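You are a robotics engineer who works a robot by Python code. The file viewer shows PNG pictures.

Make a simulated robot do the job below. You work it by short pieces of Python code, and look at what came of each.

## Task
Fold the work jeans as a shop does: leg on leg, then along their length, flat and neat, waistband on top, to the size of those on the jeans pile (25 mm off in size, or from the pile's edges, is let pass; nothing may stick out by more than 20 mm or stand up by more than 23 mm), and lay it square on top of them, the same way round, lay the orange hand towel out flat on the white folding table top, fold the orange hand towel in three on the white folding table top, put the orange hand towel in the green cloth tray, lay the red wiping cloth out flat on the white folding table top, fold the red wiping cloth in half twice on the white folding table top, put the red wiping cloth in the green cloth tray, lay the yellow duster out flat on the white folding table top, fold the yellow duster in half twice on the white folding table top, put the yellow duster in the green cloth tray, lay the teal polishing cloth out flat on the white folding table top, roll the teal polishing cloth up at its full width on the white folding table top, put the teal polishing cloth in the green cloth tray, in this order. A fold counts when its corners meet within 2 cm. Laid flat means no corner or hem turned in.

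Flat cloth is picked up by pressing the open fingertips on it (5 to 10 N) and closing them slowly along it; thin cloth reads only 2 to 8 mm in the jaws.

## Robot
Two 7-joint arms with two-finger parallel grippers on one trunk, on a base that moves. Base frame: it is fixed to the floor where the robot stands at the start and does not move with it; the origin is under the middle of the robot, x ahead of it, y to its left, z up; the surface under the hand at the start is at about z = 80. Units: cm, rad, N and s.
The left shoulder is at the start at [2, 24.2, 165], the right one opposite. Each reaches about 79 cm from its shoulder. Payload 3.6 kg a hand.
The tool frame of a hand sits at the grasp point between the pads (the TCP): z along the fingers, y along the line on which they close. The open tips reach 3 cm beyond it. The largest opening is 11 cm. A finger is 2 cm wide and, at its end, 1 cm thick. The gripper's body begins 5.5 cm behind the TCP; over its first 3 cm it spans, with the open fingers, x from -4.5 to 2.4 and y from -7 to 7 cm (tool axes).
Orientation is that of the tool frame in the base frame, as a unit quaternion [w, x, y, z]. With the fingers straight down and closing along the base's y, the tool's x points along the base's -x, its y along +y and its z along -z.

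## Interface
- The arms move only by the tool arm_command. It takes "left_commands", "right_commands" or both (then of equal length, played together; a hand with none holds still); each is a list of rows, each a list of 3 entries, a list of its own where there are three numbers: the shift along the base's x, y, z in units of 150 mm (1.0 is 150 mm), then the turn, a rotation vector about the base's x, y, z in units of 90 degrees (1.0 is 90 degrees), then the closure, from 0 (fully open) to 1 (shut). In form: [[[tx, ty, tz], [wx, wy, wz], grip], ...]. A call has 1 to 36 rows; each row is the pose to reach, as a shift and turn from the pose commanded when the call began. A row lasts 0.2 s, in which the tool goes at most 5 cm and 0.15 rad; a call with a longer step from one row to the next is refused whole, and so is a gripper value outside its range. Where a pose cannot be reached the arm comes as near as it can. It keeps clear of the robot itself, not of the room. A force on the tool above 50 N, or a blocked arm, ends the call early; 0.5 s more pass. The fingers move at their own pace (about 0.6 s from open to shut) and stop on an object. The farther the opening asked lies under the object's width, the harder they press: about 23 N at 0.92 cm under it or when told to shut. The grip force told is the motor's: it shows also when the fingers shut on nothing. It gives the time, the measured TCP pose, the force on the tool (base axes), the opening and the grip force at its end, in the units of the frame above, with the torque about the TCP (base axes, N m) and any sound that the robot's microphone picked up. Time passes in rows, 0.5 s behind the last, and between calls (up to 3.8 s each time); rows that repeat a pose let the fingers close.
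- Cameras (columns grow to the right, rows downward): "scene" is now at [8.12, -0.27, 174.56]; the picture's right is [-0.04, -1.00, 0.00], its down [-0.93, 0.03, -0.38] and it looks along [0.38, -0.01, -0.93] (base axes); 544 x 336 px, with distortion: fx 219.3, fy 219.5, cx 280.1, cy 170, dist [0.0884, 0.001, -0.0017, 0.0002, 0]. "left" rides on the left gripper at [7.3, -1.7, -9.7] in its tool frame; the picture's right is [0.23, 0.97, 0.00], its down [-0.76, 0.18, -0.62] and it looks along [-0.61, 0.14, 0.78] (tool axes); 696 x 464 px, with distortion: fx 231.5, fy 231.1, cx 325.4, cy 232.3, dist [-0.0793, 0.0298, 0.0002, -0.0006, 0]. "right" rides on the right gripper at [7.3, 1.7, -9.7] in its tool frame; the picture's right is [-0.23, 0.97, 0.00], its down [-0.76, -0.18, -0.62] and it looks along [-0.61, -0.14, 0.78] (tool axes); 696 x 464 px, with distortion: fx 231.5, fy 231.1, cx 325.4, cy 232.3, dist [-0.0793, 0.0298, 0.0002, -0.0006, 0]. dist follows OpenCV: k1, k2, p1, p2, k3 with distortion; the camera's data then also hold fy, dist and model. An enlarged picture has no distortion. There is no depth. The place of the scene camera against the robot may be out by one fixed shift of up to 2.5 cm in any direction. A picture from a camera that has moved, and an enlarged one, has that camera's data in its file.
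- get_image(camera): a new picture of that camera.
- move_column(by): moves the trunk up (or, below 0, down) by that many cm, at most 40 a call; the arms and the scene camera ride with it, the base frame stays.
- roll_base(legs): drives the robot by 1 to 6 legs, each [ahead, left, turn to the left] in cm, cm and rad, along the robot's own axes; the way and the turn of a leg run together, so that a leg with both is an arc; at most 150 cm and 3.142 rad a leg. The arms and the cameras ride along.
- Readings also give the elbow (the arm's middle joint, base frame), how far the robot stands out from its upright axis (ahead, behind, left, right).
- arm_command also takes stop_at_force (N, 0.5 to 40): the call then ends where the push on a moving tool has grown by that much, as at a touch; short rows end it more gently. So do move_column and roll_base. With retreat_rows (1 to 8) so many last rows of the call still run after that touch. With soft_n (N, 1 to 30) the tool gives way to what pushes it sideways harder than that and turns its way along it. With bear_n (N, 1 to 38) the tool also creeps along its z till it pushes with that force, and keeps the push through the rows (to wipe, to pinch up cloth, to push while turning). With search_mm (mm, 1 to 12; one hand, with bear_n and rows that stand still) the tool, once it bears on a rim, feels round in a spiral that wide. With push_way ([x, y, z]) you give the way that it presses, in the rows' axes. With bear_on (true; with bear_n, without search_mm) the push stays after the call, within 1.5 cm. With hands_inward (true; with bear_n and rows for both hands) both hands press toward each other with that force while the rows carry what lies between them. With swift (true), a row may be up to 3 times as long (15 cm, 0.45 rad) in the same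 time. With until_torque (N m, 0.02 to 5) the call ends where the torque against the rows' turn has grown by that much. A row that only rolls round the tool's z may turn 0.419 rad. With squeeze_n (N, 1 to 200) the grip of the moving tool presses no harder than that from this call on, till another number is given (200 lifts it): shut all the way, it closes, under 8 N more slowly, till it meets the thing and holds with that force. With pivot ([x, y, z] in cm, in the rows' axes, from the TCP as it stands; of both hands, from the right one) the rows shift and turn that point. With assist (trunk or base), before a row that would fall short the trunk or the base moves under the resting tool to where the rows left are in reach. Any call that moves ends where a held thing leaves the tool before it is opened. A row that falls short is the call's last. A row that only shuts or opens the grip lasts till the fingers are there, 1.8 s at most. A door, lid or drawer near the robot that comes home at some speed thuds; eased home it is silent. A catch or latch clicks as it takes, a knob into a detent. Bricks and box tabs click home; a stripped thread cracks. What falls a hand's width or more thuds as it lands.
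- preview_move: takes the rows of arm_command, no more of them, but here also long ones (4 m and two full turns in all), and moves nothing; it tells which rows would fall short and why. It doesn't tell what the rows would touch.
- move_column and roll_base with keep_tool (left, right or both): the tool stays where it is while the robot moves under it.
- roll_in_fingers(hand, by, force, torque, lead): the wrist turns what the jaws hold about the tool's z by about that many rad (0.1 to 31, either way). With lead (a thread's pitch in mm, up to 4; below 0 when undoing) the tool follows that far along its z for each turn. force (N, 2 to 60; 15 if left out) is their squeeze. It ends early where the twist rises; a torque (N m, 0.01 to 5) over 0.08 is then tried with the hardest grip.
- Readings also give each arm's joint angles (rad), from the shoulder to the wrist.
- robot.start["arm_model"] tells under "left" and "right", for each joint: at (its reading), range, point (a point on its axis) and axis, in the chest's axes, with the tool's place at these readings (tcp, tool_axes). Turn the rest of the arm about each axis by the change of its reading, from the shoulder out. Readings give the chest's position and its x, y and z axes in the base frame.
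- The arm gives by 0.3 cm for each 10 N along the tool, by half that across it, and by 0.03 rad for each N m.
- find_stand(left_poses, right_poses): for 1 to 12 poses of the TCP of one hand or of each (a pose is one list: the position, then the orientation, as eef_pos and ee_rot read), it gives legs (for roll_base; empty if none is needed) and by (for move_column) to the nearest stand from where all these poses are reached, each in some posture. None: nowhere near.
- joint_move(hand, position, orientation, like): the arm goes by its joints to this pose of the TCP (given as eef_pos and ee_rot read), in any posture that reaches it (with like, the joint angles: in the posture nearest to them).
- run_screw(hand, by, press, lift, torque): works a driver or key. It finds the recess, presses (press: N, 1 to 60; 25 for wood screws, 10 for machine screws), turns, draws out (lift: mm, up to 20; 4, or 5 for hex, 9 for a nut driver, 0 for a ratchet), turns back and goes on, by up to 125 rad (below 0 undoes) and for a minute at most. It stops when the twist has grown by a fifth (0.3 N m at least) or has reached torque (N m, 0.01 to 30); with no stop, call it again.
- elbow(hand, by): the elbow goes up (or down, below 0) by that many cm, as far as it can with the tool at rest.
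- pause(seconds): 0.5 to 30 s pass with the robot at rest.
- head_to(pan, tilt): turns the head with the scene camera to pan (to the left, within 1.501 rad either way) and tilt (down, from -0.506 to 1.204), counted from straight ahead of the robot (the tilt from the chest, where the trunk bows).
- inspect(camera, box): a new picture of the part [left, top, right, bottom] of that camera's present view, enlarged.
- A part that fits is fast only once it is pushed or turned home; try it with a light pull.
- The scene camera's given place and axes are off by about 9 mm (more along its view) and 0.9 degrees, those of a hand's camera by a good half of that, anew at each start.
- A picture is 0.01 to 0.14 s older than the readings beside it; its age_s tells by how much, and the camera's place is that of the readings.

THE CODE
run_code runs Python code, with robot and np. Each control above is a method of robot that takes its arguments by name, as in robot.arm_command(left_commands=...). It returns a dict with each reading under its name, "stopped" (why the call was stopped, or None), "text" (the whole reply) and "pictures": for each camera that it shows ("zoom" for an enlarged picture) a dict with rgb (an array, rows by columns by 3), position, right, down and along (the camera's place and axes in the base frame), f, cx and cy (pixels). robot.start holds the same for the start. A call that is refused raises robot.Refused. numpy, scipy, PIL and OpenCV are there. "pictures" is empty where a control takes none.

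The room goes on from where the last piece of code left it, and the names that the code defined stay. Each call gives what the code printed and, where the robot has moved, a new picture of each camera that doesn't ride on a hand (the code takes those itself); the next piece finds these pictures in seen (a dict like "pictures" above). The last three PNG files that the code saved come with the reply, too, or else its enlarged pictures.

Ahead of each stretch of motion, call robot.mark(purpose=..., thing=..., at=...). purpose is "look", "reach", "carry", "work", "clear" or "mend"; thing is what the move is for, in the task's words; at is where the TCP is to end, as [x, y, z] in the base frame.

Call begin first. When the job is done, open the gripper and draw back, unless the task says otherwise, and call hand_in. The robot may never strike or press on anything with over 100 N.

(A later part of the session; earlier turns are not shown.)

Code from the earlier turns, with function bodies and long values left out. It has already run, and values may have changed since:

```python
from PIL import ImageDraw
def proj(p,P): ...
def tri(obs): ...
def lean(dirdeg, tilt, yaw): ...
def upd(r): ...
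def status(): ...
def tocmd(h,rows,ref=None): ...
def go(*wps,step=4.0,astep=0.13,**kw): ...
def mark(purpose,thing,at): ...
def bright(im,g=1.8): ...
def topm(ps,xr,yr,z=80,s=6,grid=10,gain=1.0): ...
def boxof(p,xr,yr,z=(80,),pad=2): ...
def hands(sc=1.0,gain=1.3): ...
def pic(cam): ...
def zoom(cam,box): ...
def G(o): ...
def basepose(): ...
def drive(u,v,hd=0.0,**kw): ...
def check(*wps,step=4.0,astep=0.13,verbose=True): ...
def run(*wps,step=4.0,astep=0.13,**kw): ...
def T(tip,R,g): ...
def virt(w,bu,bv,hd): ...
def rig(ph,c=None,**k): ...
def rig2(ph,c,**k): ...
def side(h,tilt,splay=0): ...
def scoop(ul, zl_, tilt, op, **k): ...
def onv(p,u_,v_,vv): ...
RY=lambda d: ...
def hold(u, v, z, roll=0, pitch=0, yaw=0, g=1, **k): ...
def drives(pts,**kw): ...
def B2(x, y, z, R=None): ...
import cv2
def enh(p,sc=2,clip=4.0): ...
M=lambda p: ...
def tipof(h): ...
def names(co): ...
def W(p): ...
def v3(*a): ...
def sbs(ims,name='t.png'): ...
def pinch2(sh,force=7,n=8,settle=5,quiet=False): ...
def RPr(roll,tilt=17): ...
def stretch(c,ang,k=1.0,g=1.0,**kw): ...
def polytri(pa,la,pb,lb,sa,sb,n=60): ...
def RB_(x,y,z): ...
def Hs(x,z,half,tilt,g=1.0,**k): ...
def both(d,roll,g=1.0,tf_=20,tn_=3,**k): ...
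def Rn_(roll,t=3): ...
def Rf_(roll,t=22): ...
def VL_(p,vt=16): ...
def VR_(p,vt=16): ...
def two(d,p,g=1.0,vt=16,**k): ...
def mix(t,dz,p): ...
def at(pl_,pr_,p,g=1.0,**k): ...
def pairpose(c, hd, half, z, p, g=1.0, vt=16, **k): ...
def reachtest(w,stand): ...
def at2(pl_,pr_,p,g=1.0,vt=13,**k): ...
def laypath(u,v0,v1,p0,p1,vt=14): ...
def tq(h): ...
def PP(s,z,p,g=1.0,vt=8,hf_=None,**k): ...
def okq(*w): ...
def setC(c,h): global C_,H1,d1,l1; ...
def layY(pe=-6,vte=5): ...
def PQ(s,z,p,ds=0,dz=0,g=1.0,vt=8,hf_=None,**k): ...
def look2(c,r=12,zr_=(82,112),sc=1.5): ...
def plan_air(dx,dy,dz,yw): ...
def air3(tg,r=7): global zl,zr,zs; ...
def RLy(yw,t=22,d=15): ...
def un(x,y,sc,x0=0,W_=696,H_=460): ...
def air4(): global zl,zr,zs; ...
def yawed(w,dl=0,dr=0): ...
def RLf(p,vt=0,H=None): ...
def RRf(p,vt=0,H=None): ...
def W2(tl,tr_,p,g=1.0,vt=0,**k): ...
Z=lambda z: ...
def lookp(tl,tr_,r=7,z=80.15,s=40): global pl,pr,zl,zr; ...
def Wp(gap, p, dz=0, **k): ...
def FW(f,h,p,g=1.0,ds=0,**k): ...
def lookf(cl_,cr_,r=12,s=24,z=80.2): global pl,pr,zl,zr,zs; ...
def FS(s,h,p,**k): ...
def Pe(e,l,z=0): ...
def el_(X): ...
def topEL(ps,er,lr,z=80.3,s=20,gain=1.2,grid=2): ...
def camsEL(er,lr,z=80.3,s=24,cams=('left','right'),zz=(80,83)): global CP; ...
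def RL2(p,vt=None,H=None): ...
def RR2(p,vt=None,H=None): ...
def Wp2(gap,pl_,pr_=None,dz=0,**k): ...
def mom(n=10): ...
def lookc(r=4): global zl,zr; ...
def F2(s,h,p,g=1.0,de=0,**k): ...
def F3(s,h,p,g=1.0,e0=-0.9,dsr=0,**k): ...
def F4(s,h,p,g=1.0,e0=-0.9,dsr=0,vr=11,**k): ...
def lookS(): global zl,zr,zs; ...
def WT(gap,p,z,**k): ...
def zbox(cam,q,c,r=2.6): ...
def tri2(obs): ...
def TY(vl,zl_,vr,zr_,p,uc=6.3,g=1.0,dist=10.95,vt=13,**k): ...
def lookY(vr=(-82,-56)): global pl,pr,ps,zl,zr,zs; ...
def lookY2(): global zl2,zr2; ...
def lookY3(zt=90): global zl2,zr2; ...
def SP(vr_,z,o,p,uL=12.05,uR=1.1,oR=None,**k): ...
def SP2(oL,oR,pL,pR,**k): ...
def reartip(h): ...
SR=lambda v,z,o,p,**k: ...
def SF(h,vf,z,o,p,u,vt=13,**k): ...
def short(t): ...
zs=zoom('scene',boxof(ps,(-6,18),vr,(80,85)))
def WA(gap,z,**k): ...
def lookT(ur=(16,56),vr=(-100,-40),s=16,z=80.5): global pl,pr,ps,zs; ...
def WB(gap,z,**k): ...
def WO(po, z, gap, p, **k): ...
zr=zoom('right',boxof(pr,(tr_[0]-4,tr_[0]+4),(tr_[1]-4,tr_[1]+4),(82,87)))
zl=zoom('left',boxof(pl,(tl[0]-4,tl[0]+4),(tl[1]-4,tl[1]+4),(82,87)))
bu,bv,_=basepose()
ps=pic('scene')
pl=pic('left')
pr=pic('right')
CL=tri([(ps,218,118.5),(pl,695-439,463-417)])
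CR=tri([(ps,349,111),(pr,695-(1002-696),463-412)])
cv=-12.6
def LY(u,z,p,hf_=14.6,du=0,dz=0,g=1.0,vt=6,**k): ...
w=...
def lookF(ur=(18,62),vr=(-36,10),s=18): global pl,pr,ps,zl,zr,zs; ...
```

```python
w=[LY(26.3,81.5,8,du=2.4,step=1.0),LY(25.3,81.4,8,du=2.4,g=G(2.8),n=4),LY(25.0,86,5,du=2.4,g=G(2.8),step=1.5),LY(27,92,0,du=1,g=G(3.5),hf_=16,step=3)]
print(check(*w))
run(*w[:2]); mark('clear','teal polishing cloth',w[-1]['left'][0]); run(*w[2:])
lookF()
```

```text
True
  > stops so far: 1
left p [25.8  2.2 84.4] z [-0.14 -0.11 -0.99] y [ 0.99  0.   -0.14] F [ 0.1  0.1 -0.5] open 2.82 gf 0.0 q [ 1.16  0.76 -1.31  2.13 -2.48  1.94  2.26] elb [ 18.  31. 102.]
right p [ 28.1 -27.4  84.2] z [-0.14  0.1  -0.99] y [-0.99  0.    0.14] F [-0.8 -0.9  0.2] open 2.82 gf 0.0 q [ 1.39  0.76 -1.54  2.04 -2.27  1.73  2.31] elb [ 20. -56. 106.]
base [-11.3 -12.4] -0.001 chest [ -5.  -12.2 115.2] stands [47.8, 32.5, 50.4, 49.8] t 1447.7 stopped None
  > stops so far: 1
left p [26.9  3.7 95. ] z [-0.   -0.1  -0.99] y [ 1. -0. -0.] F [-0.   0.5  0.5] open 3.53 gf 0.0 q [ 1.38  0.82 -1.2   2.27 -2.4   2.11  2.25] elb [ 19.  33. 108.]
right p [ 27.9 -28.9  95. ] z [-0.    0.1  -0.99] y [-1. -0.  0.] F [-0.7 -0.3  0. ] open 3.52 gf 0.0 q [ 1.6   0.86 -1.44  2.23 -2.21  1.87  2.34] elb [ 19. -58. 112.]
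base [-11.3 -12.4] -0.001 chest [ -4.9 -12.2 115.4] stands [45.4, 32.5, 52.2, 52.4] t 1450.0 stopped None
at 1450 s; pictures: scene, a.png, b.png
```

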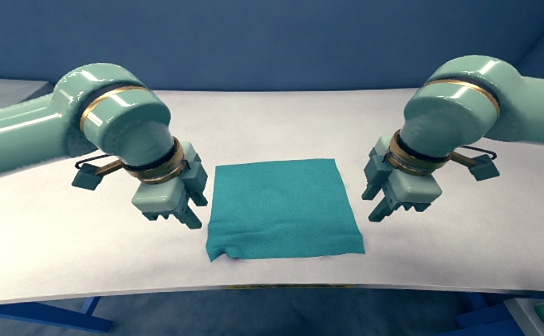

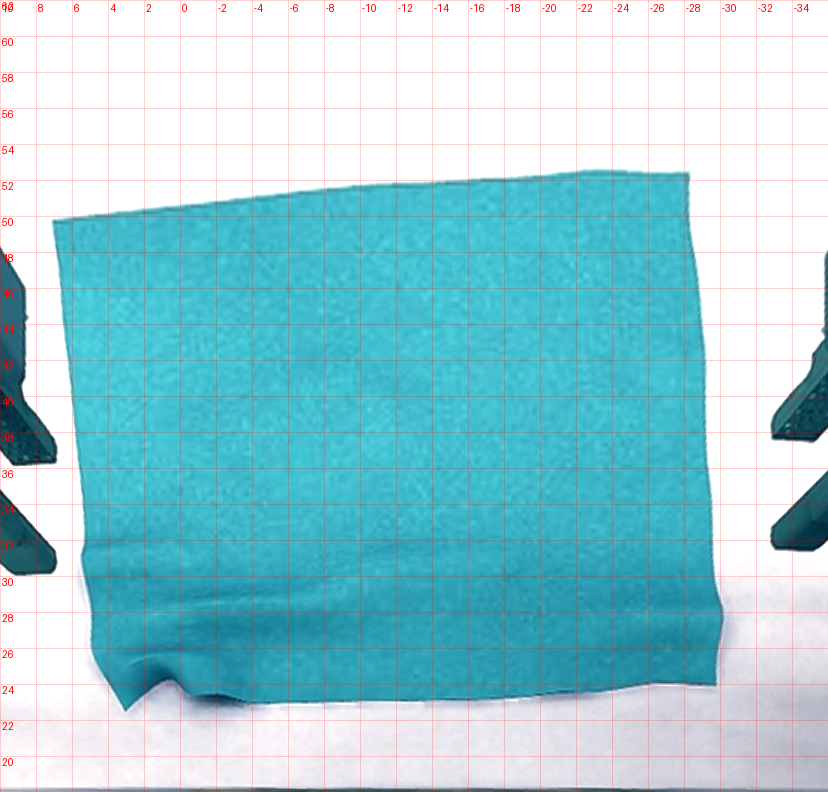

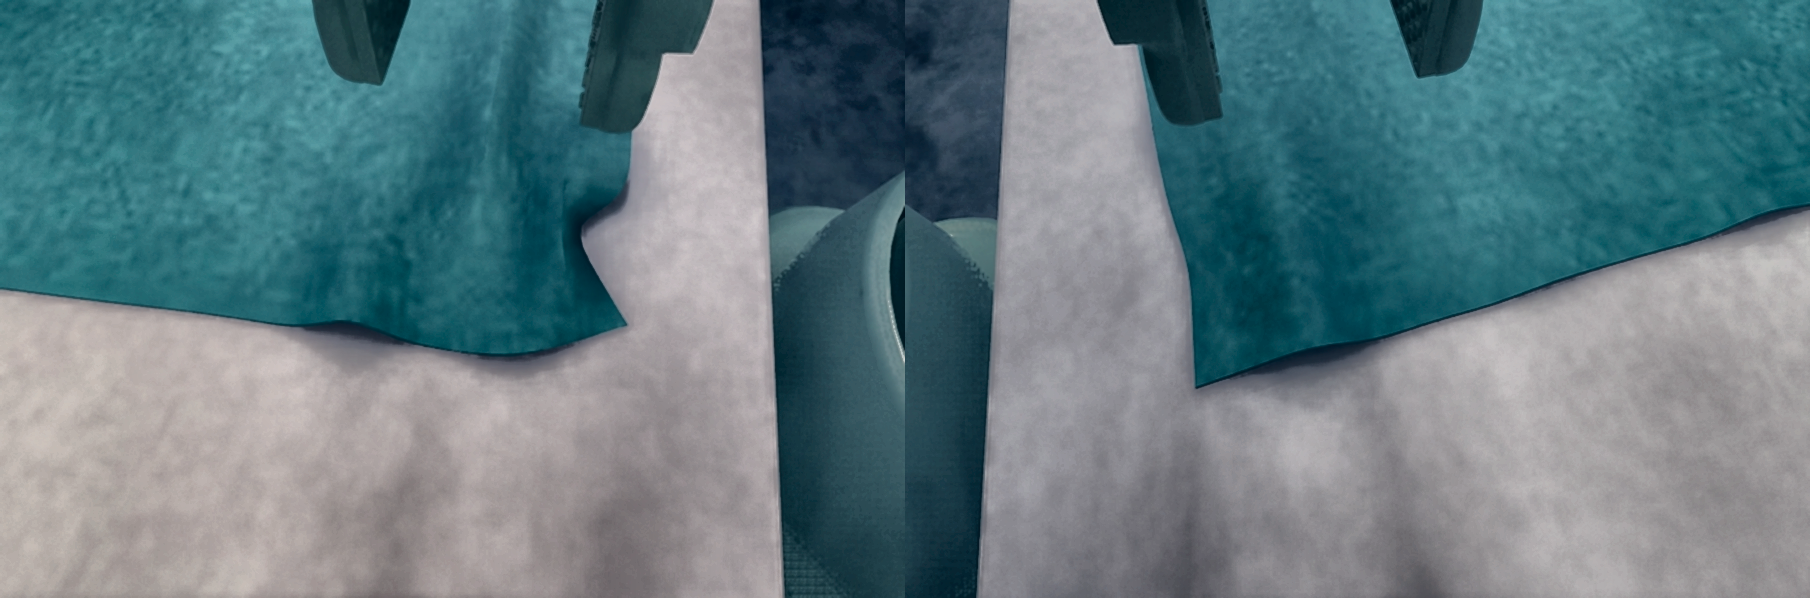

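```python
zs=zoom('scene',boxof(ps,(20,33),(-8,8),(80,82))); zl=zoom('left',boxof(pl,(20,30),(-6,7),(80,82)))
sbs([enh(zs,1.7,4),enh(zl,1.3,4).rotate(180)],'b.png'); sbs([topm([pl,zl],(19,35),(-8,9),80.3,40,1,1.8),topm([pr,zr],(19,35),(-33,-16),80.3,40,1,1.8)],'a.png')
```

```text
at 1450 s; pictures: b.png, a.png
```

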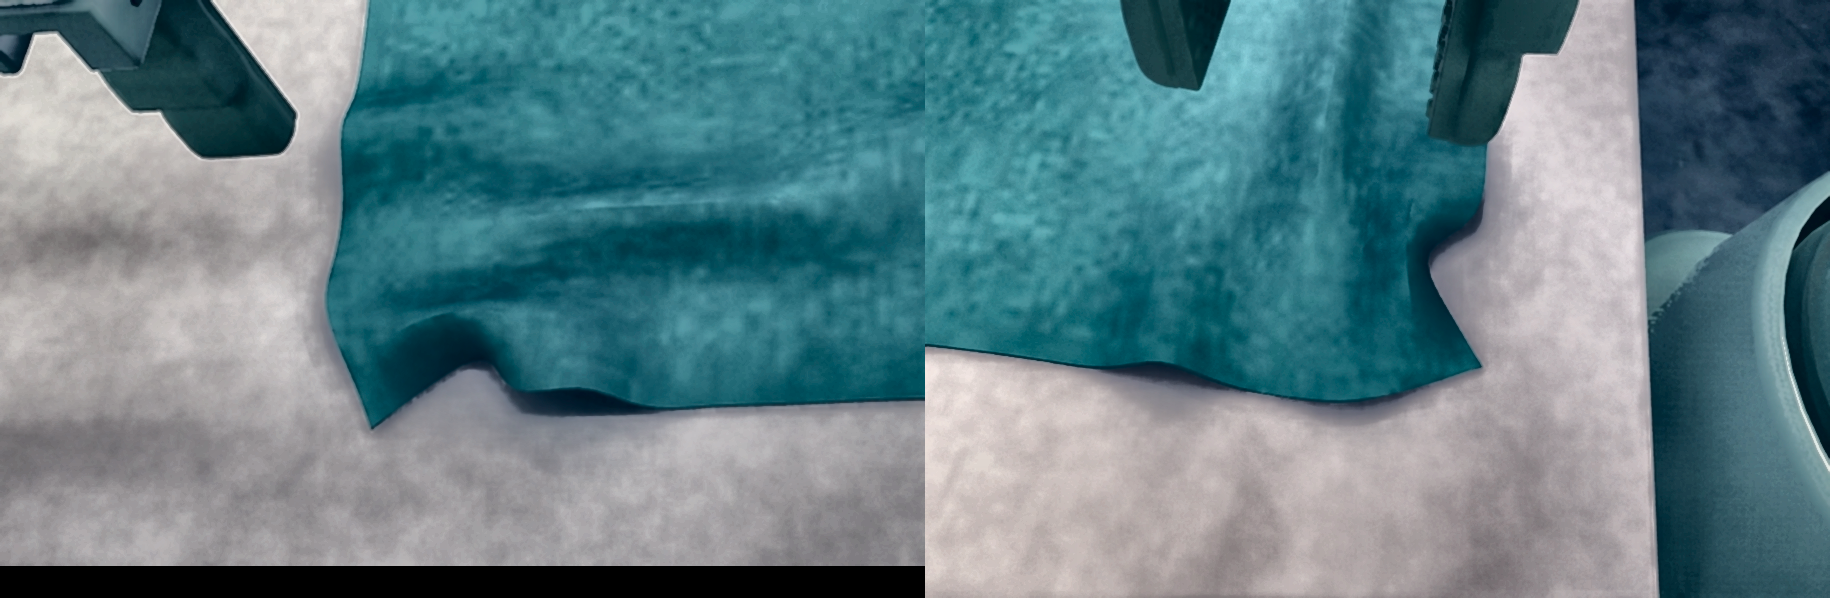

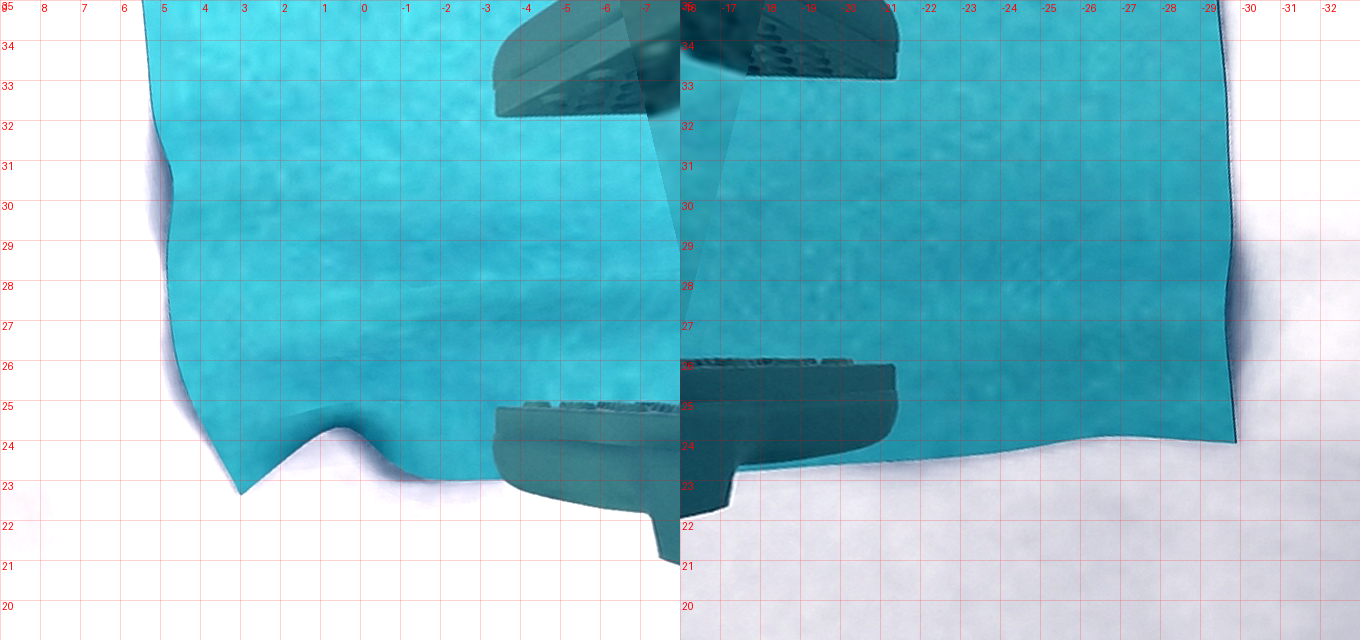

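```python
RLv=lean(-90,4,270); RRv=lean(90,4,90)
aL=v3(24.0,3.0,0); aR=v3(25.0,-28.2,0)
def TT(pL,pR,z,**k): return dict(left=T(pL+Z(z),RLv,1.0),right=T(pR+Z(z),RRv,1.0),**k)
mark('work','teal polishing cloth',aL+v3(-1.5,1.5,83.2))
run(TT(aL,aR,82.5,step=3),TT(aL,aR,80.4,step=0.7))
r=go(TT(aL,aR,80.3,n=3),TT(aL+v3(-1.6,1.3,0),aR+v3(-0.5,-0.1,0),80.3,n=5),bear_n=3,push_way=[0,0,-1])
run(TT(aL+v3(-1.6,1.3,0),aR+v3(-0.5,-0.1,0),84,step=1.5),TT(aL+v3(1,2.5,0),aR+v3(1,-1,0),91,step=3))
lookF()
zs=zoom('scene',boxof(ps,(18,33),(-10,8),(80,82))); zl=zoom('left',boxof(pl,(19,33),(-6,7),(80,82)))
sbs([enh(zs,1.7,4),enh(zl,1.3,4).rotate(180)],'b.png')
```

```text
> stops so far: 1
left p [23.9  3.3 83.4] z [ 0.   -0.07 -1.  ] y [ 1. -0.  0.] F [-0.1 -0.2  0.5] open 0.0 gf 18.1 q [ 1.13  0.82 -1.36  2.28 -2.67  1.92  2.35] elb [ 17.  32. 102.]
right p [ 24.9 -28.5  83.3] z [ 0.    0.07 -1.  ] y [-1.  0. -0.] F [-0.1  0.4  0.6] open 0.0 gf 16.6 q [ 1.37  0.84 -1.62  2.24 -2.48  1.69  2.48] elb [ 18. -58. 106.]
base [-11.3 -12.4] -0.001 chest [ -5.1 -12.2 115.1] stands [42.4, 32.5, 51.6, 51.7] t 1451.8 stopped None
  > stops so far: 1
left p [22.5  4.4 83.2] z [ 0.   -0.07 -1.  ] y [ 1. -0.  0.] F [ 0.5 -0.9  3.5] open 0.0 gf 18.4 q [ 1.1   0.87 -1.36  2.33 -2.68  1.91  2.37] elb [ 15.  34. 102.]
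right p [ 24.6 -28.5  83.2] z [ 0.    0.07 -1.  ] y [-1. -0. -0.] F [ 1.5 -0.8  4.9] open 0.0 gf 16.3 q [ 1.36  0.84 -1.62  2.26 -2.49  1.69  2.49] elb [ 18. -58. 106.]
base [-11.3 -12.4] -0.001 chest [ -5.1 -12.2 115.1] stands [42.0, 32.5, 52.8, 51.8] t 1453.9 stopped None
  > stops so far: 1
left p [24.9  5.9 93.9] z [ 0.   -0.07 -1.  ] y [ 1. -0.  0.] F [ 0.6  0.6 -0.4] open 0.0 gf 18.4 q [ 1.35  0.9  -1.2   2.36 -2.43  2.12  2.24] elb [ 17.  34. 107.]
right p [ 26.  -29.5  93.7] z [-0.01  0.07 -1.  ] y [-1.   -0.    0.01] F [ 0.6 -0.1  0.3] open 0.0 gf 16.2 q [ 1.58  0.88 -1.46  2.31 -2.26  1.89  2.38] elb [ 19. -59. 111.]
base [-11.3 -12.4] -0.001 chest [ -5.1 -12.2 115.1] stands [43.5, 32.5, 53.9, 52.8] t 1456.1 stopped None
at 1456 s; pictures: scene, a.png, b.png
```

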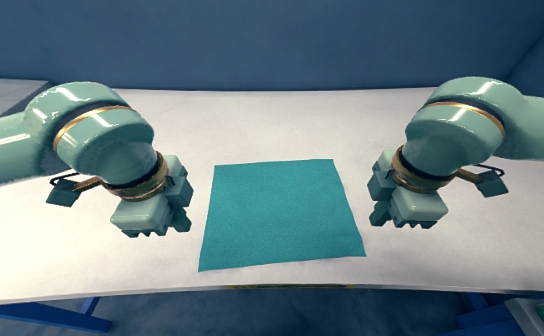

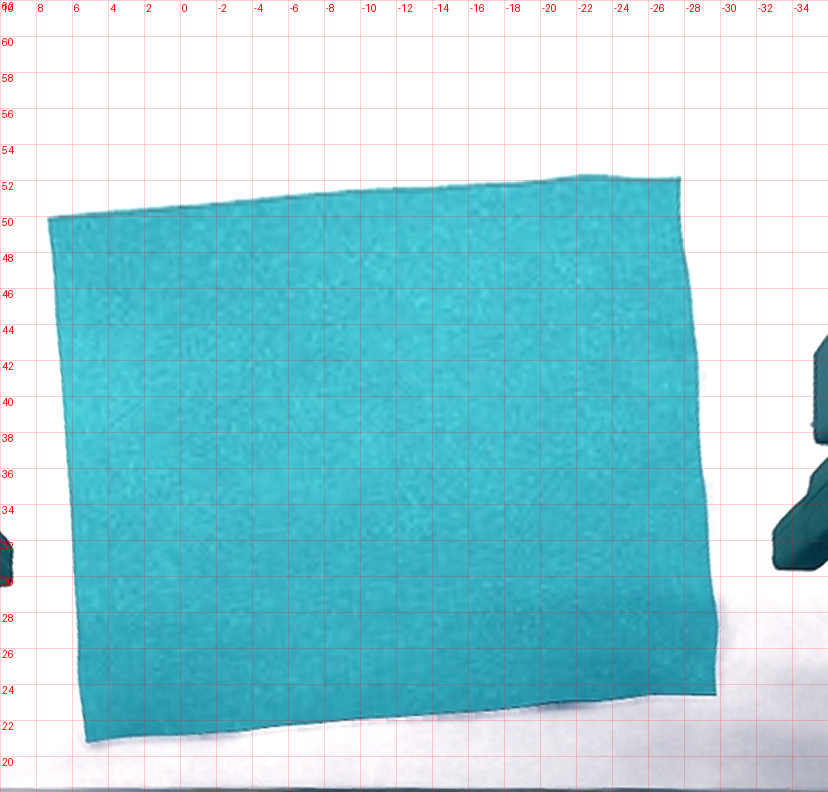

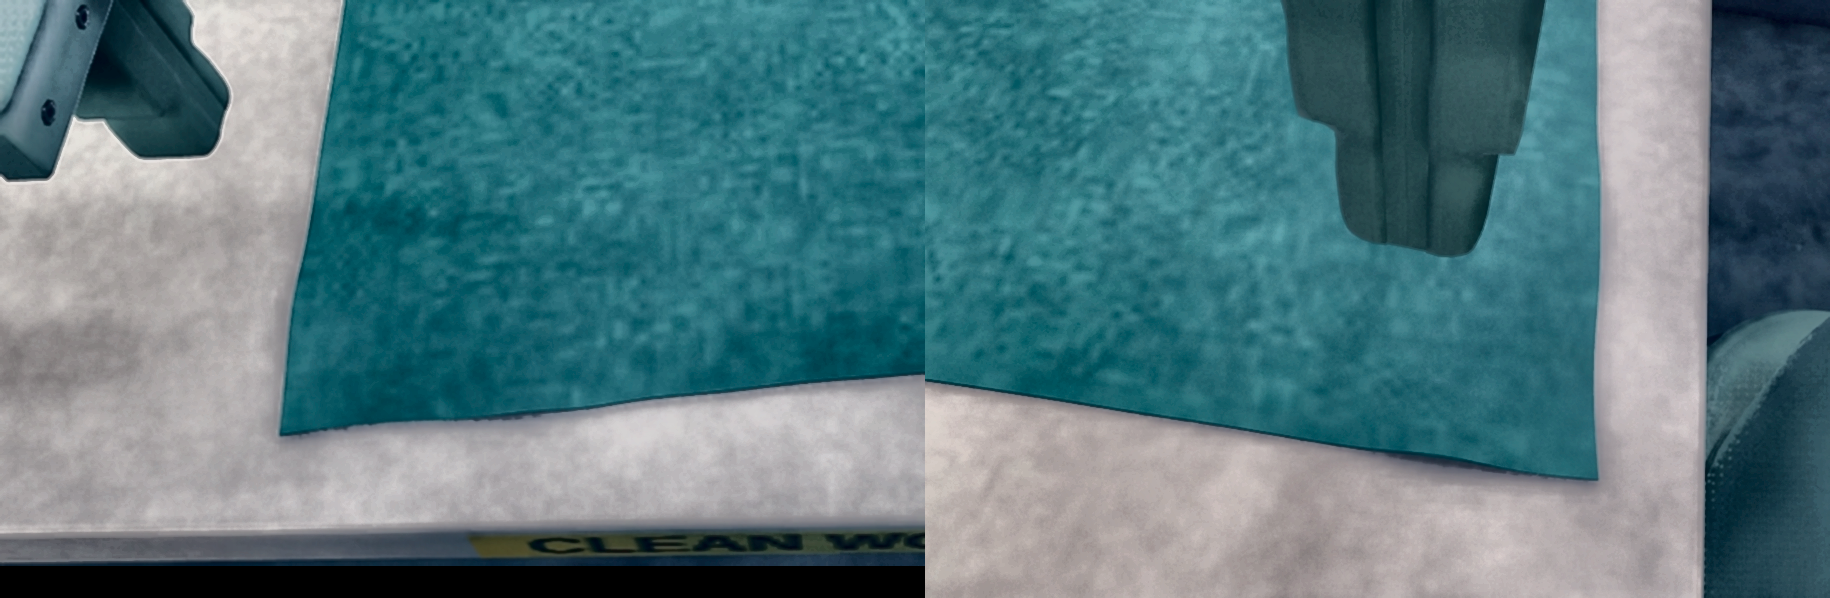

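```python
cA_,cC_,cD_,cB_=v3(20.8,5.2,0),v3(49.8,7.3,0),v3(52.1,-27.8,0),v3(23.4,-29.8,0)
HA=4.2; aX=v3(np.cos(np.radians(HA)),np.sin(np.radians(HA)),0); dX=v3(aX[1],-aX[0],0); O_=(cA_+cC_)/2
def RO(p): return lean(HA+90,p,180+HA)
def XR(x,a,z=0): return O_+x*dX+a*aX+Z(z)
def xr(X): X=np.asarray(X); return np.round([(X-O_)@dX,(X-O_)@aX,X[2]-80],2)
def RP(x,z,p,o,a=12.5,ref=0,xR=None,zR=None,only=None,**k):
    # x,z: tip centre (ref 0), inner face of leading finger (ref 1) or of trailing finger (ref -1); p>0 leans the hand forward
    w=dict(k); R=RO(p); y=R.apply([0,1,0]); y=y if y@dX>0 else -y
    aa=a if isinstance(a,tuple) else (a,-a)
    for h,a_,x_,z_ in(('left',aa[0],x,z),('right',aa[1],x if xR is None else xR,z if zR is None else zR)):
        if only in(None,h): w[h]=T(XR(x_,a_,80+z_)-ref*y*o/2,R,G(o) if o>0 else 1.0)
    return w
for st in[(-4,-3,-20),(-4,0,-25),(-4,-6,-12)]:
    print(st)
    for x,p in[(2,0),(8,45),(6,-35),(14,45),(20,-30),(33,-30),(33,0)]:
        print('  ',x,p,short(reachtest(RP(x,1,p,3),st))[:150])
```

```text
(-4, -3, -20)
   2 0 OK
   8 45 OK
   6 -35 no clear posture reaches the last pose from here; it does with the base 0.0 cm ahead and 10.0 to the left and the trunk moved by 15.0; it does with th
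   14 45 OK
   20 -30 OK
   33 -30 OK
   33 0 OK
(-4, 0, -25)
   2 0 OK
   8 45 OK
   6 -35  by 5.0 cm and 0.297 rad; no clear posture reaches the last pose from here; it does with the base -7.1 cm ahead and 7.1 to the left; it does with the 
   14 45 OK
   20 -30 OK
   33 -30 OK
   33 0 OK
(-4, -6, -12)
   2 0 OK
   8 45 OK
   6 -35  by 4.7 cm and 0.279 rad; no clear posture reaches the last pose from here; it does with the base 0.0 cm ahead and 10.0 to the left; it does with the 
   14 45 OK
   20 -30 OK
   33 -30 OK
   33 0 OK
at 1456 s; pictures: scene
```

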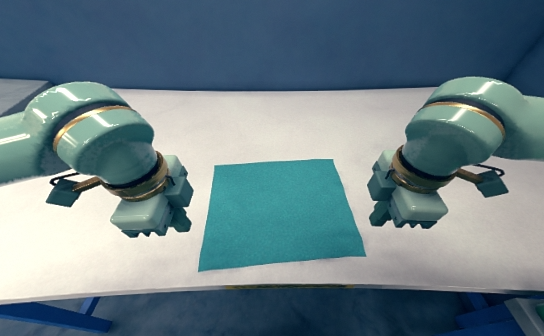

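```python
def rt(w,st):
    o=virt(w,*st); rows={h:[o[h]] for h in('left','right') if h in o}
    t=robot.preview_move(**{h+'_commands':tocmd(h,rows[h]) for h in rows})['text'].strip()
    return 'OK' if t.startswith('every') else ' || '.join(l[:6]+l[l.find('(row')+7:][:95] for l in t.split('\n') if 'short' in l)
for st in[(-4,-3,-20),(-8,2,-20),(-10,4,-15),(-8,8,-25)]:
    print(st)
    for x,p in[(2,0),(8,45),(5,-20),(6,-35),(12,-35),(14,45),(33,-30),(33,0)]:
        print('  ',x,p,rt(RP(x,1,p,3),st))
```

```text
(-4, -3, -20)
   2 0 OK
   8 45 OK
   5 -20 right  joint 2, 5 at its end (1 is at the shoulder); short by 1.6 cm and 0.087 rad; no clear posture 
   6 -35 right  joint 2, 5 at its end (1 is at the shoulder); short by 5.4 cm and 0.332 rad; no clear posture 
   12 -35 right  joint 2, 5 at its end (1 is at the shoulder); short by 0.9 cm and 0.052 rad; the last pose is 
   14 45 OK
   33 -30 OK
   33 0 OK
(-8, 2, -20)
   2 0 OK
   8 45 OK
   5 -20 OK
   6 -35 right  joint 2, 5 at its end (1 is at the shoulder); short by 1.7 cm and 0.105 rad; no clear posture 
   12 -35 OK
   14 45 left h the arm is stretched; short by 3.0 cm and 0.175 rad; the last pose is in reach with the trunk 
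   33 -30 OK
   33 0 left h the arm is stretched; short by 4.8 cm and 0.14 rad; the last pose is in reach with the trunk m
(-10, 4, -15)
   2 0 OK
   8 45 left h joint 2 at its end (1 is at the shoulder); short by 3.5 cm and 0.192 rad; the last pose is in 
   5 -20 OK
   6 -35 OK
   12 -35 OK
   14 45 left h joint 2 at its end (1 is at the shoulder); short by 7.1 cm and 0.349 rad; the last pose is in 
   33 -30 left h the arm is stretched; short by 2.1 cm and 0.07 rad; the last pose is in reach with the trunk m
   33 0 left h joint 2 at its end (1 is at the shoulder); short by 9.9 cm and 0.279 rad; no clear posture rea
(-8, 8, -25)
   2 0 OK
   8 45 left h the arm is stretched; short by 0.9 cm and 0.052 rad; the last pose is in reach with the trunk 
   5 -20 OK
   6 -35 OK
   12 -35 OK
   14 45 left h the arm is stretched; short by 4.6 cm and 0.227 rad; the last pose is in reach with the trunk 
   33 -30 OK
   33 0 left h the arm is stretched; short by 7.2 cm and 0.192 rad; the last pose is in reach with the trunk
at 1456 s; pictures: scene
```

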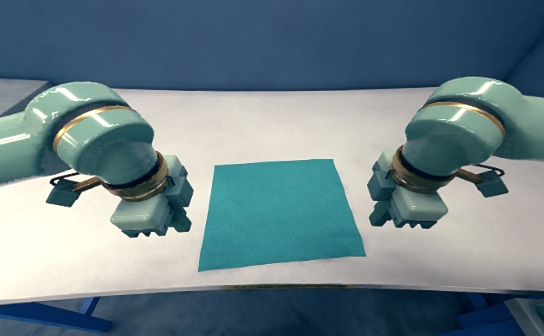

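```python
mark('reach','teal polishing cloth',XR(2,12.5,89))
r=drive(-5,-2,-20)
w=RP(2.0,6,0,3.0)
tl,tr_=tipof('left'),tipof('right'); print(tl,tr_)
print(check(w))
run(w)
def lookR(x0=-3,x1=14,name='a.png'):
    global ps,zs,pl,pr,zl,zr
    pl=pic('left'); pr=pic('right'); ps=pic('scene')
    def bx(p,ar,zz=(80,84)):
        P=np.array([XR(x,a,z) for x in np.linspace(x0,x1,4) for a in np.linspace(*ar,4) for z in zz]); uv=proj(p,P); uv=uv[uv[:,0]>-5000]; H,Wd=p['rgb'].shape[:2]
        return [max(0,uv[:,0].min()),max(0,uv[:,1].min()),min(Wd,uv[:,0].max()),min(H,uv[:,1].max())]
    zl=zoom('left',bx(pl,(6,16))); zr=zoom('right',bx(pr,(-16,-8))); zs=zoom('scene',bx(ps,(-16,16)))
    sbs([enh(zl,1.35,3).rotate(180),enh(zr,1.35,3).rotate(180)],'b.png'); enh(zs,2.0,3).save('c.png')
def topX(ps_,xr_,ar,z=80.2,s=30,grid=1,gain=1.7):
    xs=np.arange(xr_[0],xr_[1],1/s); as_=np.arange(ar[1],ar[0],-1/s); A,X=np.meshgrid(as_,xs,indexing='ij')
    P=O_[None,None]+X[...,None]*dX+A[...,None]*aX+Z(z); out=np.zeros(A.shape+(3,),np.uint8)
    for p in ps_:
        uv=proj(p,P).astype(np.float32); H,Wd=p['rgb'].shape[:2]; m=(uv[...,0]>=1)&(uv[...,0]<Wd-2)&(uv[...,1]>=1)&(uv[...,1]<H-2)
        im=cv2.remap(np.asarray(p['rgb']).astype(np.uint8),uv[...,0],uv[...,1],cv2.INTER_CUBIC); out[m]=im[m]
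    im=bright(out,gain); d=ImageDraw.Draw(im,'RGBA')
    for a in range(int(np.ceil(ar[0]/grid))*grid,int(ar[1])+1,grid): r=(ar[1]-a)*s; d.line([(0,r),(im.width,r)],fill=(255,0,0,45)); d.text((2,r),str(a),fill=(255,0,0,255))
    for x in range(int(np.ceil(xr_[0]/grid))*grid,int(xr_[1])+1,grid): c=(x-xr_[0])*s; d.line([(c,0),(c,im.height)],fill=(255,0,0,45)); d.text((c+2,2),str(x),fill=(255,0,0,255))
    return im
lookR(-3,8)
sbs([topX([pl,zl],(-4,10),(5,18),s=45),topX([pr,zr],(-4,10),(-18,-5),s=45)],'a.png')
```

```text
left p [35.4  2.6 94. ] z [-0.02 -0.06 -1.  ] y [ 0.94 -0.34  0.  ] F [ 0.3 -0.8  0.3] open 0.0 gf 18.3 q [ 1.35  0.9  -1.2   2.36 -2.43  2.12  2.24] elb [ 38.  32. 107.]
right p [ 24.1 -30.9  93.7] z [ 0.02  0.07 -1.  ] y [-0.94  0.34  0.01] F [ 0.3 -0.1  0.9] open 0.0 gf 16.4 q [ 1.58  0.87 -1.46  2.31 -2.26  1.89  2.38] elb [  7. -56. 111.]
base [-5.4 -1.6] -0.348 chest [  1.   -4.4 115.3] stands [43.5, 29.8, 53.8, 52.8] t 1457.6 stopped None
[35.30618448  2.44969534 91.0566242 ] [ 24.20004924 -30.65132157  90.69788051]
True
  > stops so far: 1
left p [47.9  5.1 88.9] z [-0.  0. -1.] y [ 0.07 -1.   -0.  ] F [0.8 0.  0.6] open 3.03 gf 0.0 q [ 1.5   0.92 -1.48  1.91 -2.33  1.84  0.82] elb [ 38.  32. 110.]
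right p [23.   3.4 89.1] z [ 0.  0. -1.] y [ 0.07 -1.    0.  ] F [-0.3  0.1 -0.1] open 2.99 gf 0.1 q [ 1.71 -0.35 -1.76  1.76 -2.16  1.69  1.18] elb [ 26. -25. 113.]
base [-5.4 -1.6] -0.346 chest [  0.9  -4.3 115.2] stands [56.0, 29.8, 54.0, 31.0] t 1461.7 stopped None
at 1462 s; pictures: scene, b.png, c.png, a.png
```

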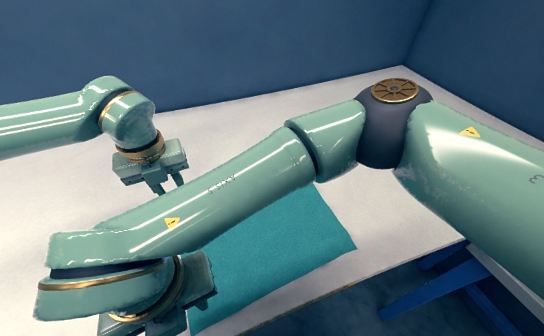

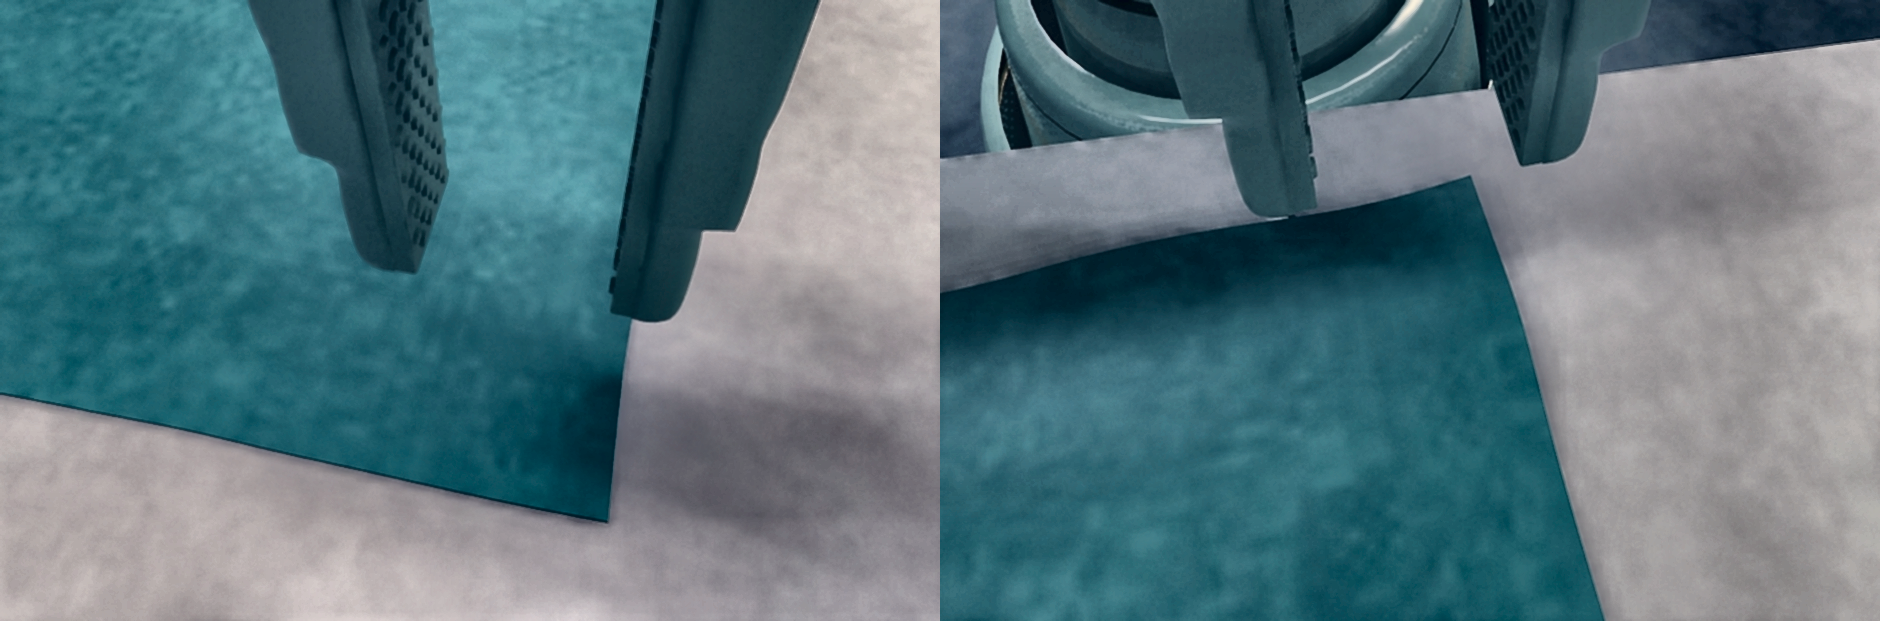

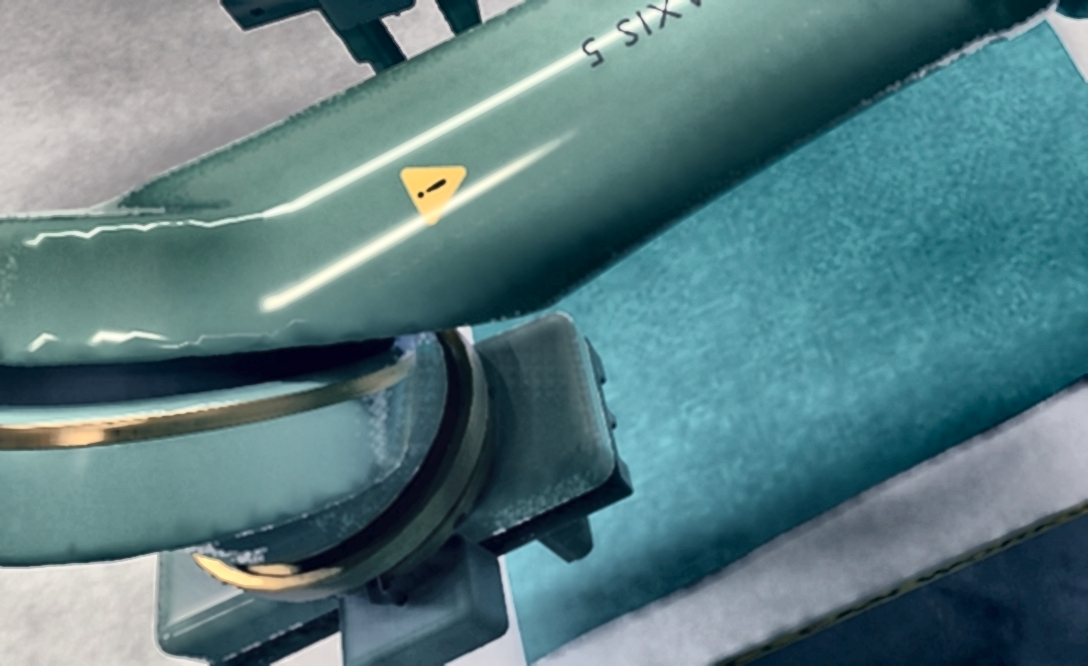

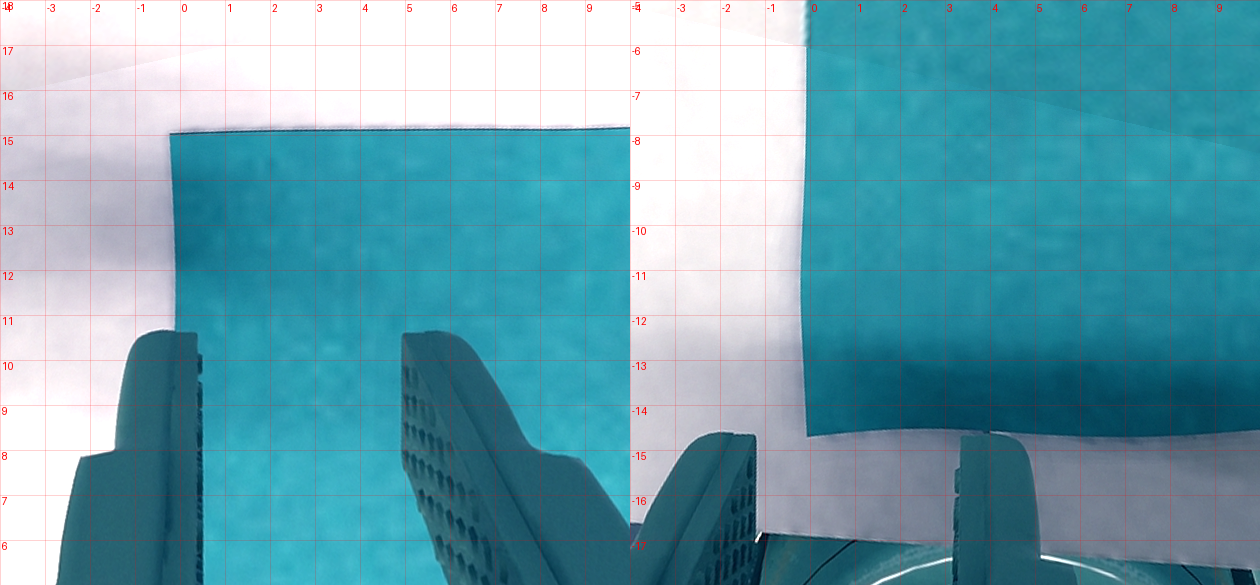

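```python
status()
lookR(-6,14)
```

```text
left p [47.9  5.1 88.9] z [-0.  0. -1.] y [ 0.07 -1.   -0.  ] F [0.8 0.  0.6] open 3.03 gf 0.0 q [ 1.5   0.92 -1.48  1.91 -2.33  1.84  0.82] elb [ 38.  32. 110.]
right p [23.   3.4 89.1] z [ 0.  0. -1.] y [ 0.07 -1.    0.  ] F [-0.3  0.1 -0.1] open 2.99 gf 0.1 q [ 1.71 -0.35 -1.76  1.76 -2.16  1.69  1.18] elb [ 26. -25. 113.]
base [-5.4 -1.6] -0.346 chest [  0.9  -4.3 115.2] stands [56.0, 29.8, 54.0, 31.0] t 1461.7 stopped None
at 1462 s; pictures: b.png, c.png
```

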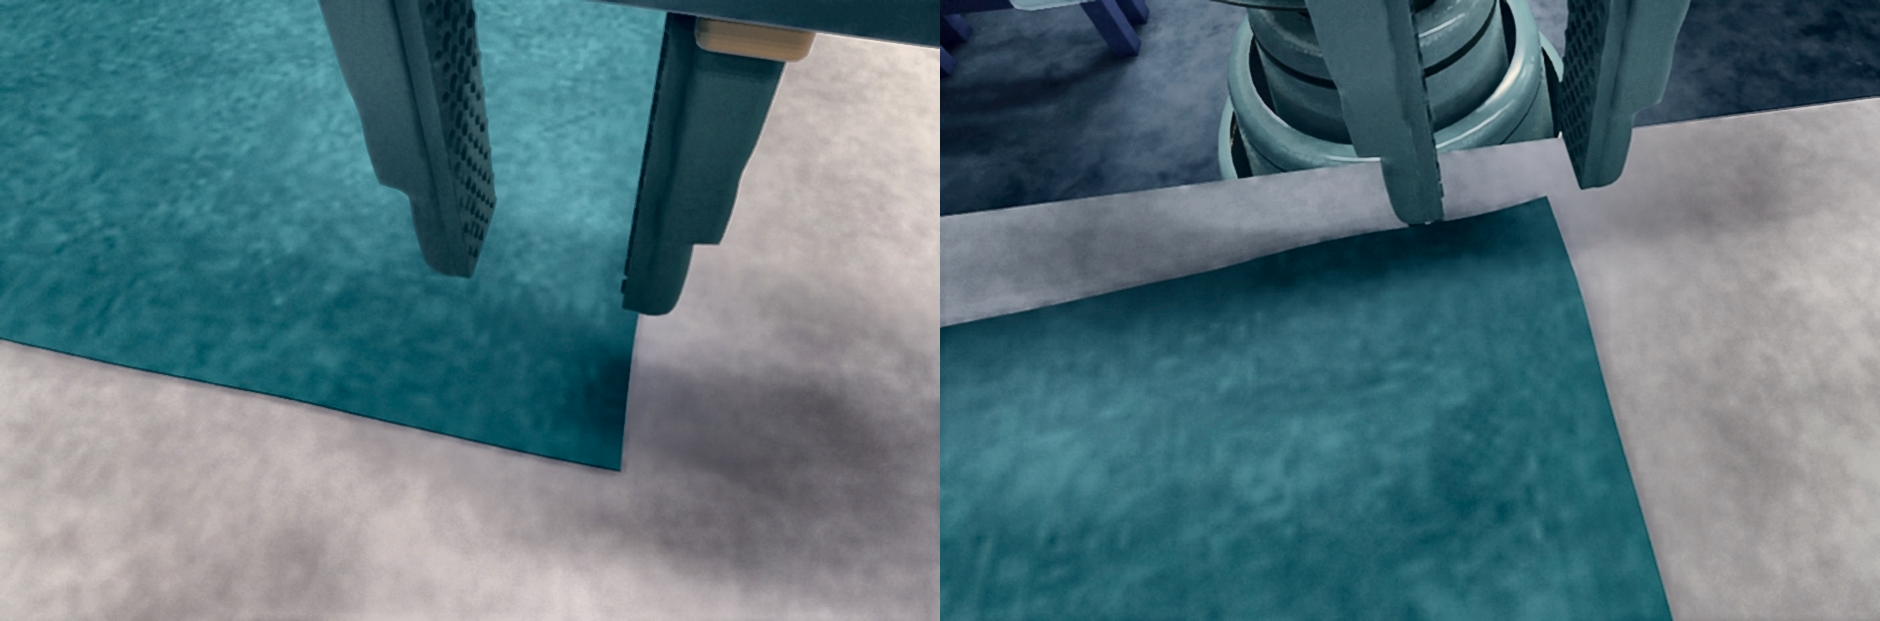

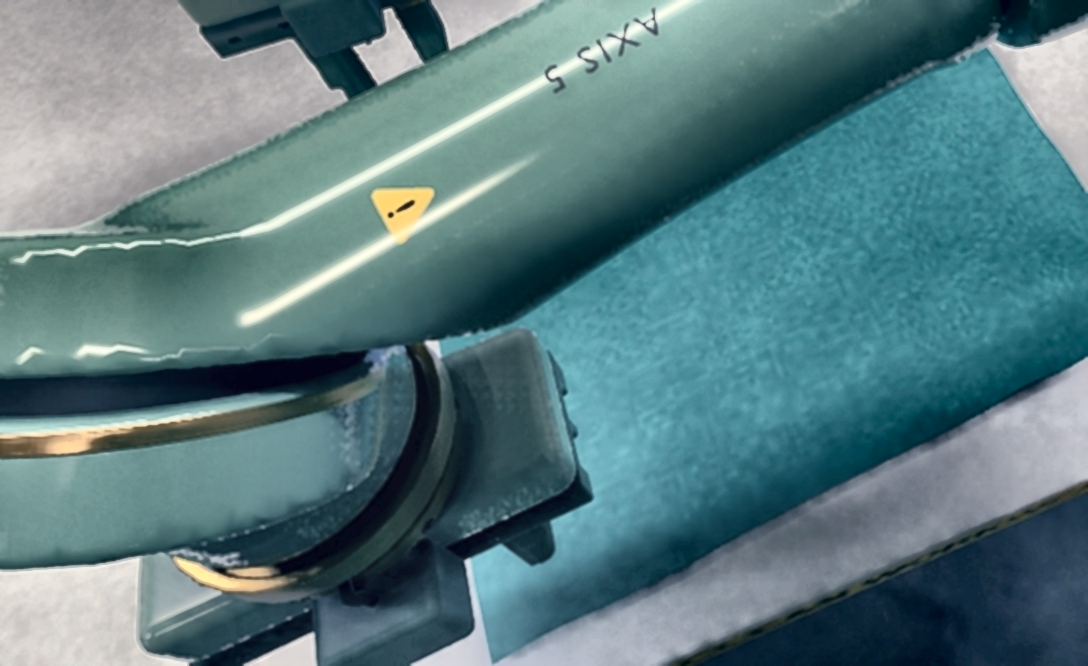

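```python
AA=(13.0,-12.6)
mark('reach','teal polishing cloth',XR(1.9,13,83.2))
run(RP(0.4,0.7,0,3.0,a=AA,ref=-1,step=2.0))
print(xr(tipof('left')),xr(tipof('right')))
lookR(-3,8)
sbs([topX([pl,zl],(-3,7),(9,17),s=60),topX([pr,zr],(-3,7),(-17,-9),s=60)],'c.png')
```

```text
> stops so far: 1
left p [48.4  5.2 83.7] z [ 0. -0. -1.] y [ 0.08 -1.    0.  ] F [-0.1 -0.9 -0.4] open 3.03 gf 0.0 q [ 1.39  0.89 -1.49  1.84 -2.37  1.72  0.85] elb [ 38.  32. 107.]
right p [22.9  3.5 83.8] z [ 0.  0. -1.] y [ 0.07 -1.    0.  ] F [ 0.   0.1 -0.3] open 2.99 gf 0.0 q [ 1.6  -0.36 -1.88  1.71 -2.22  1.6   1.21] elb [ 25. -24. 110.]
base [-5.4 -1.6] -0.346 chest [  0.9  -4.3 115.2] stands [56.4, 29.8, 53.4, 31.0] t 1462.8 stopped None
[ 1.99 12.96  0.69] [  1.85 -12.55   0.76]
at 1463 s; pictures: scene, b.png, c.png
```

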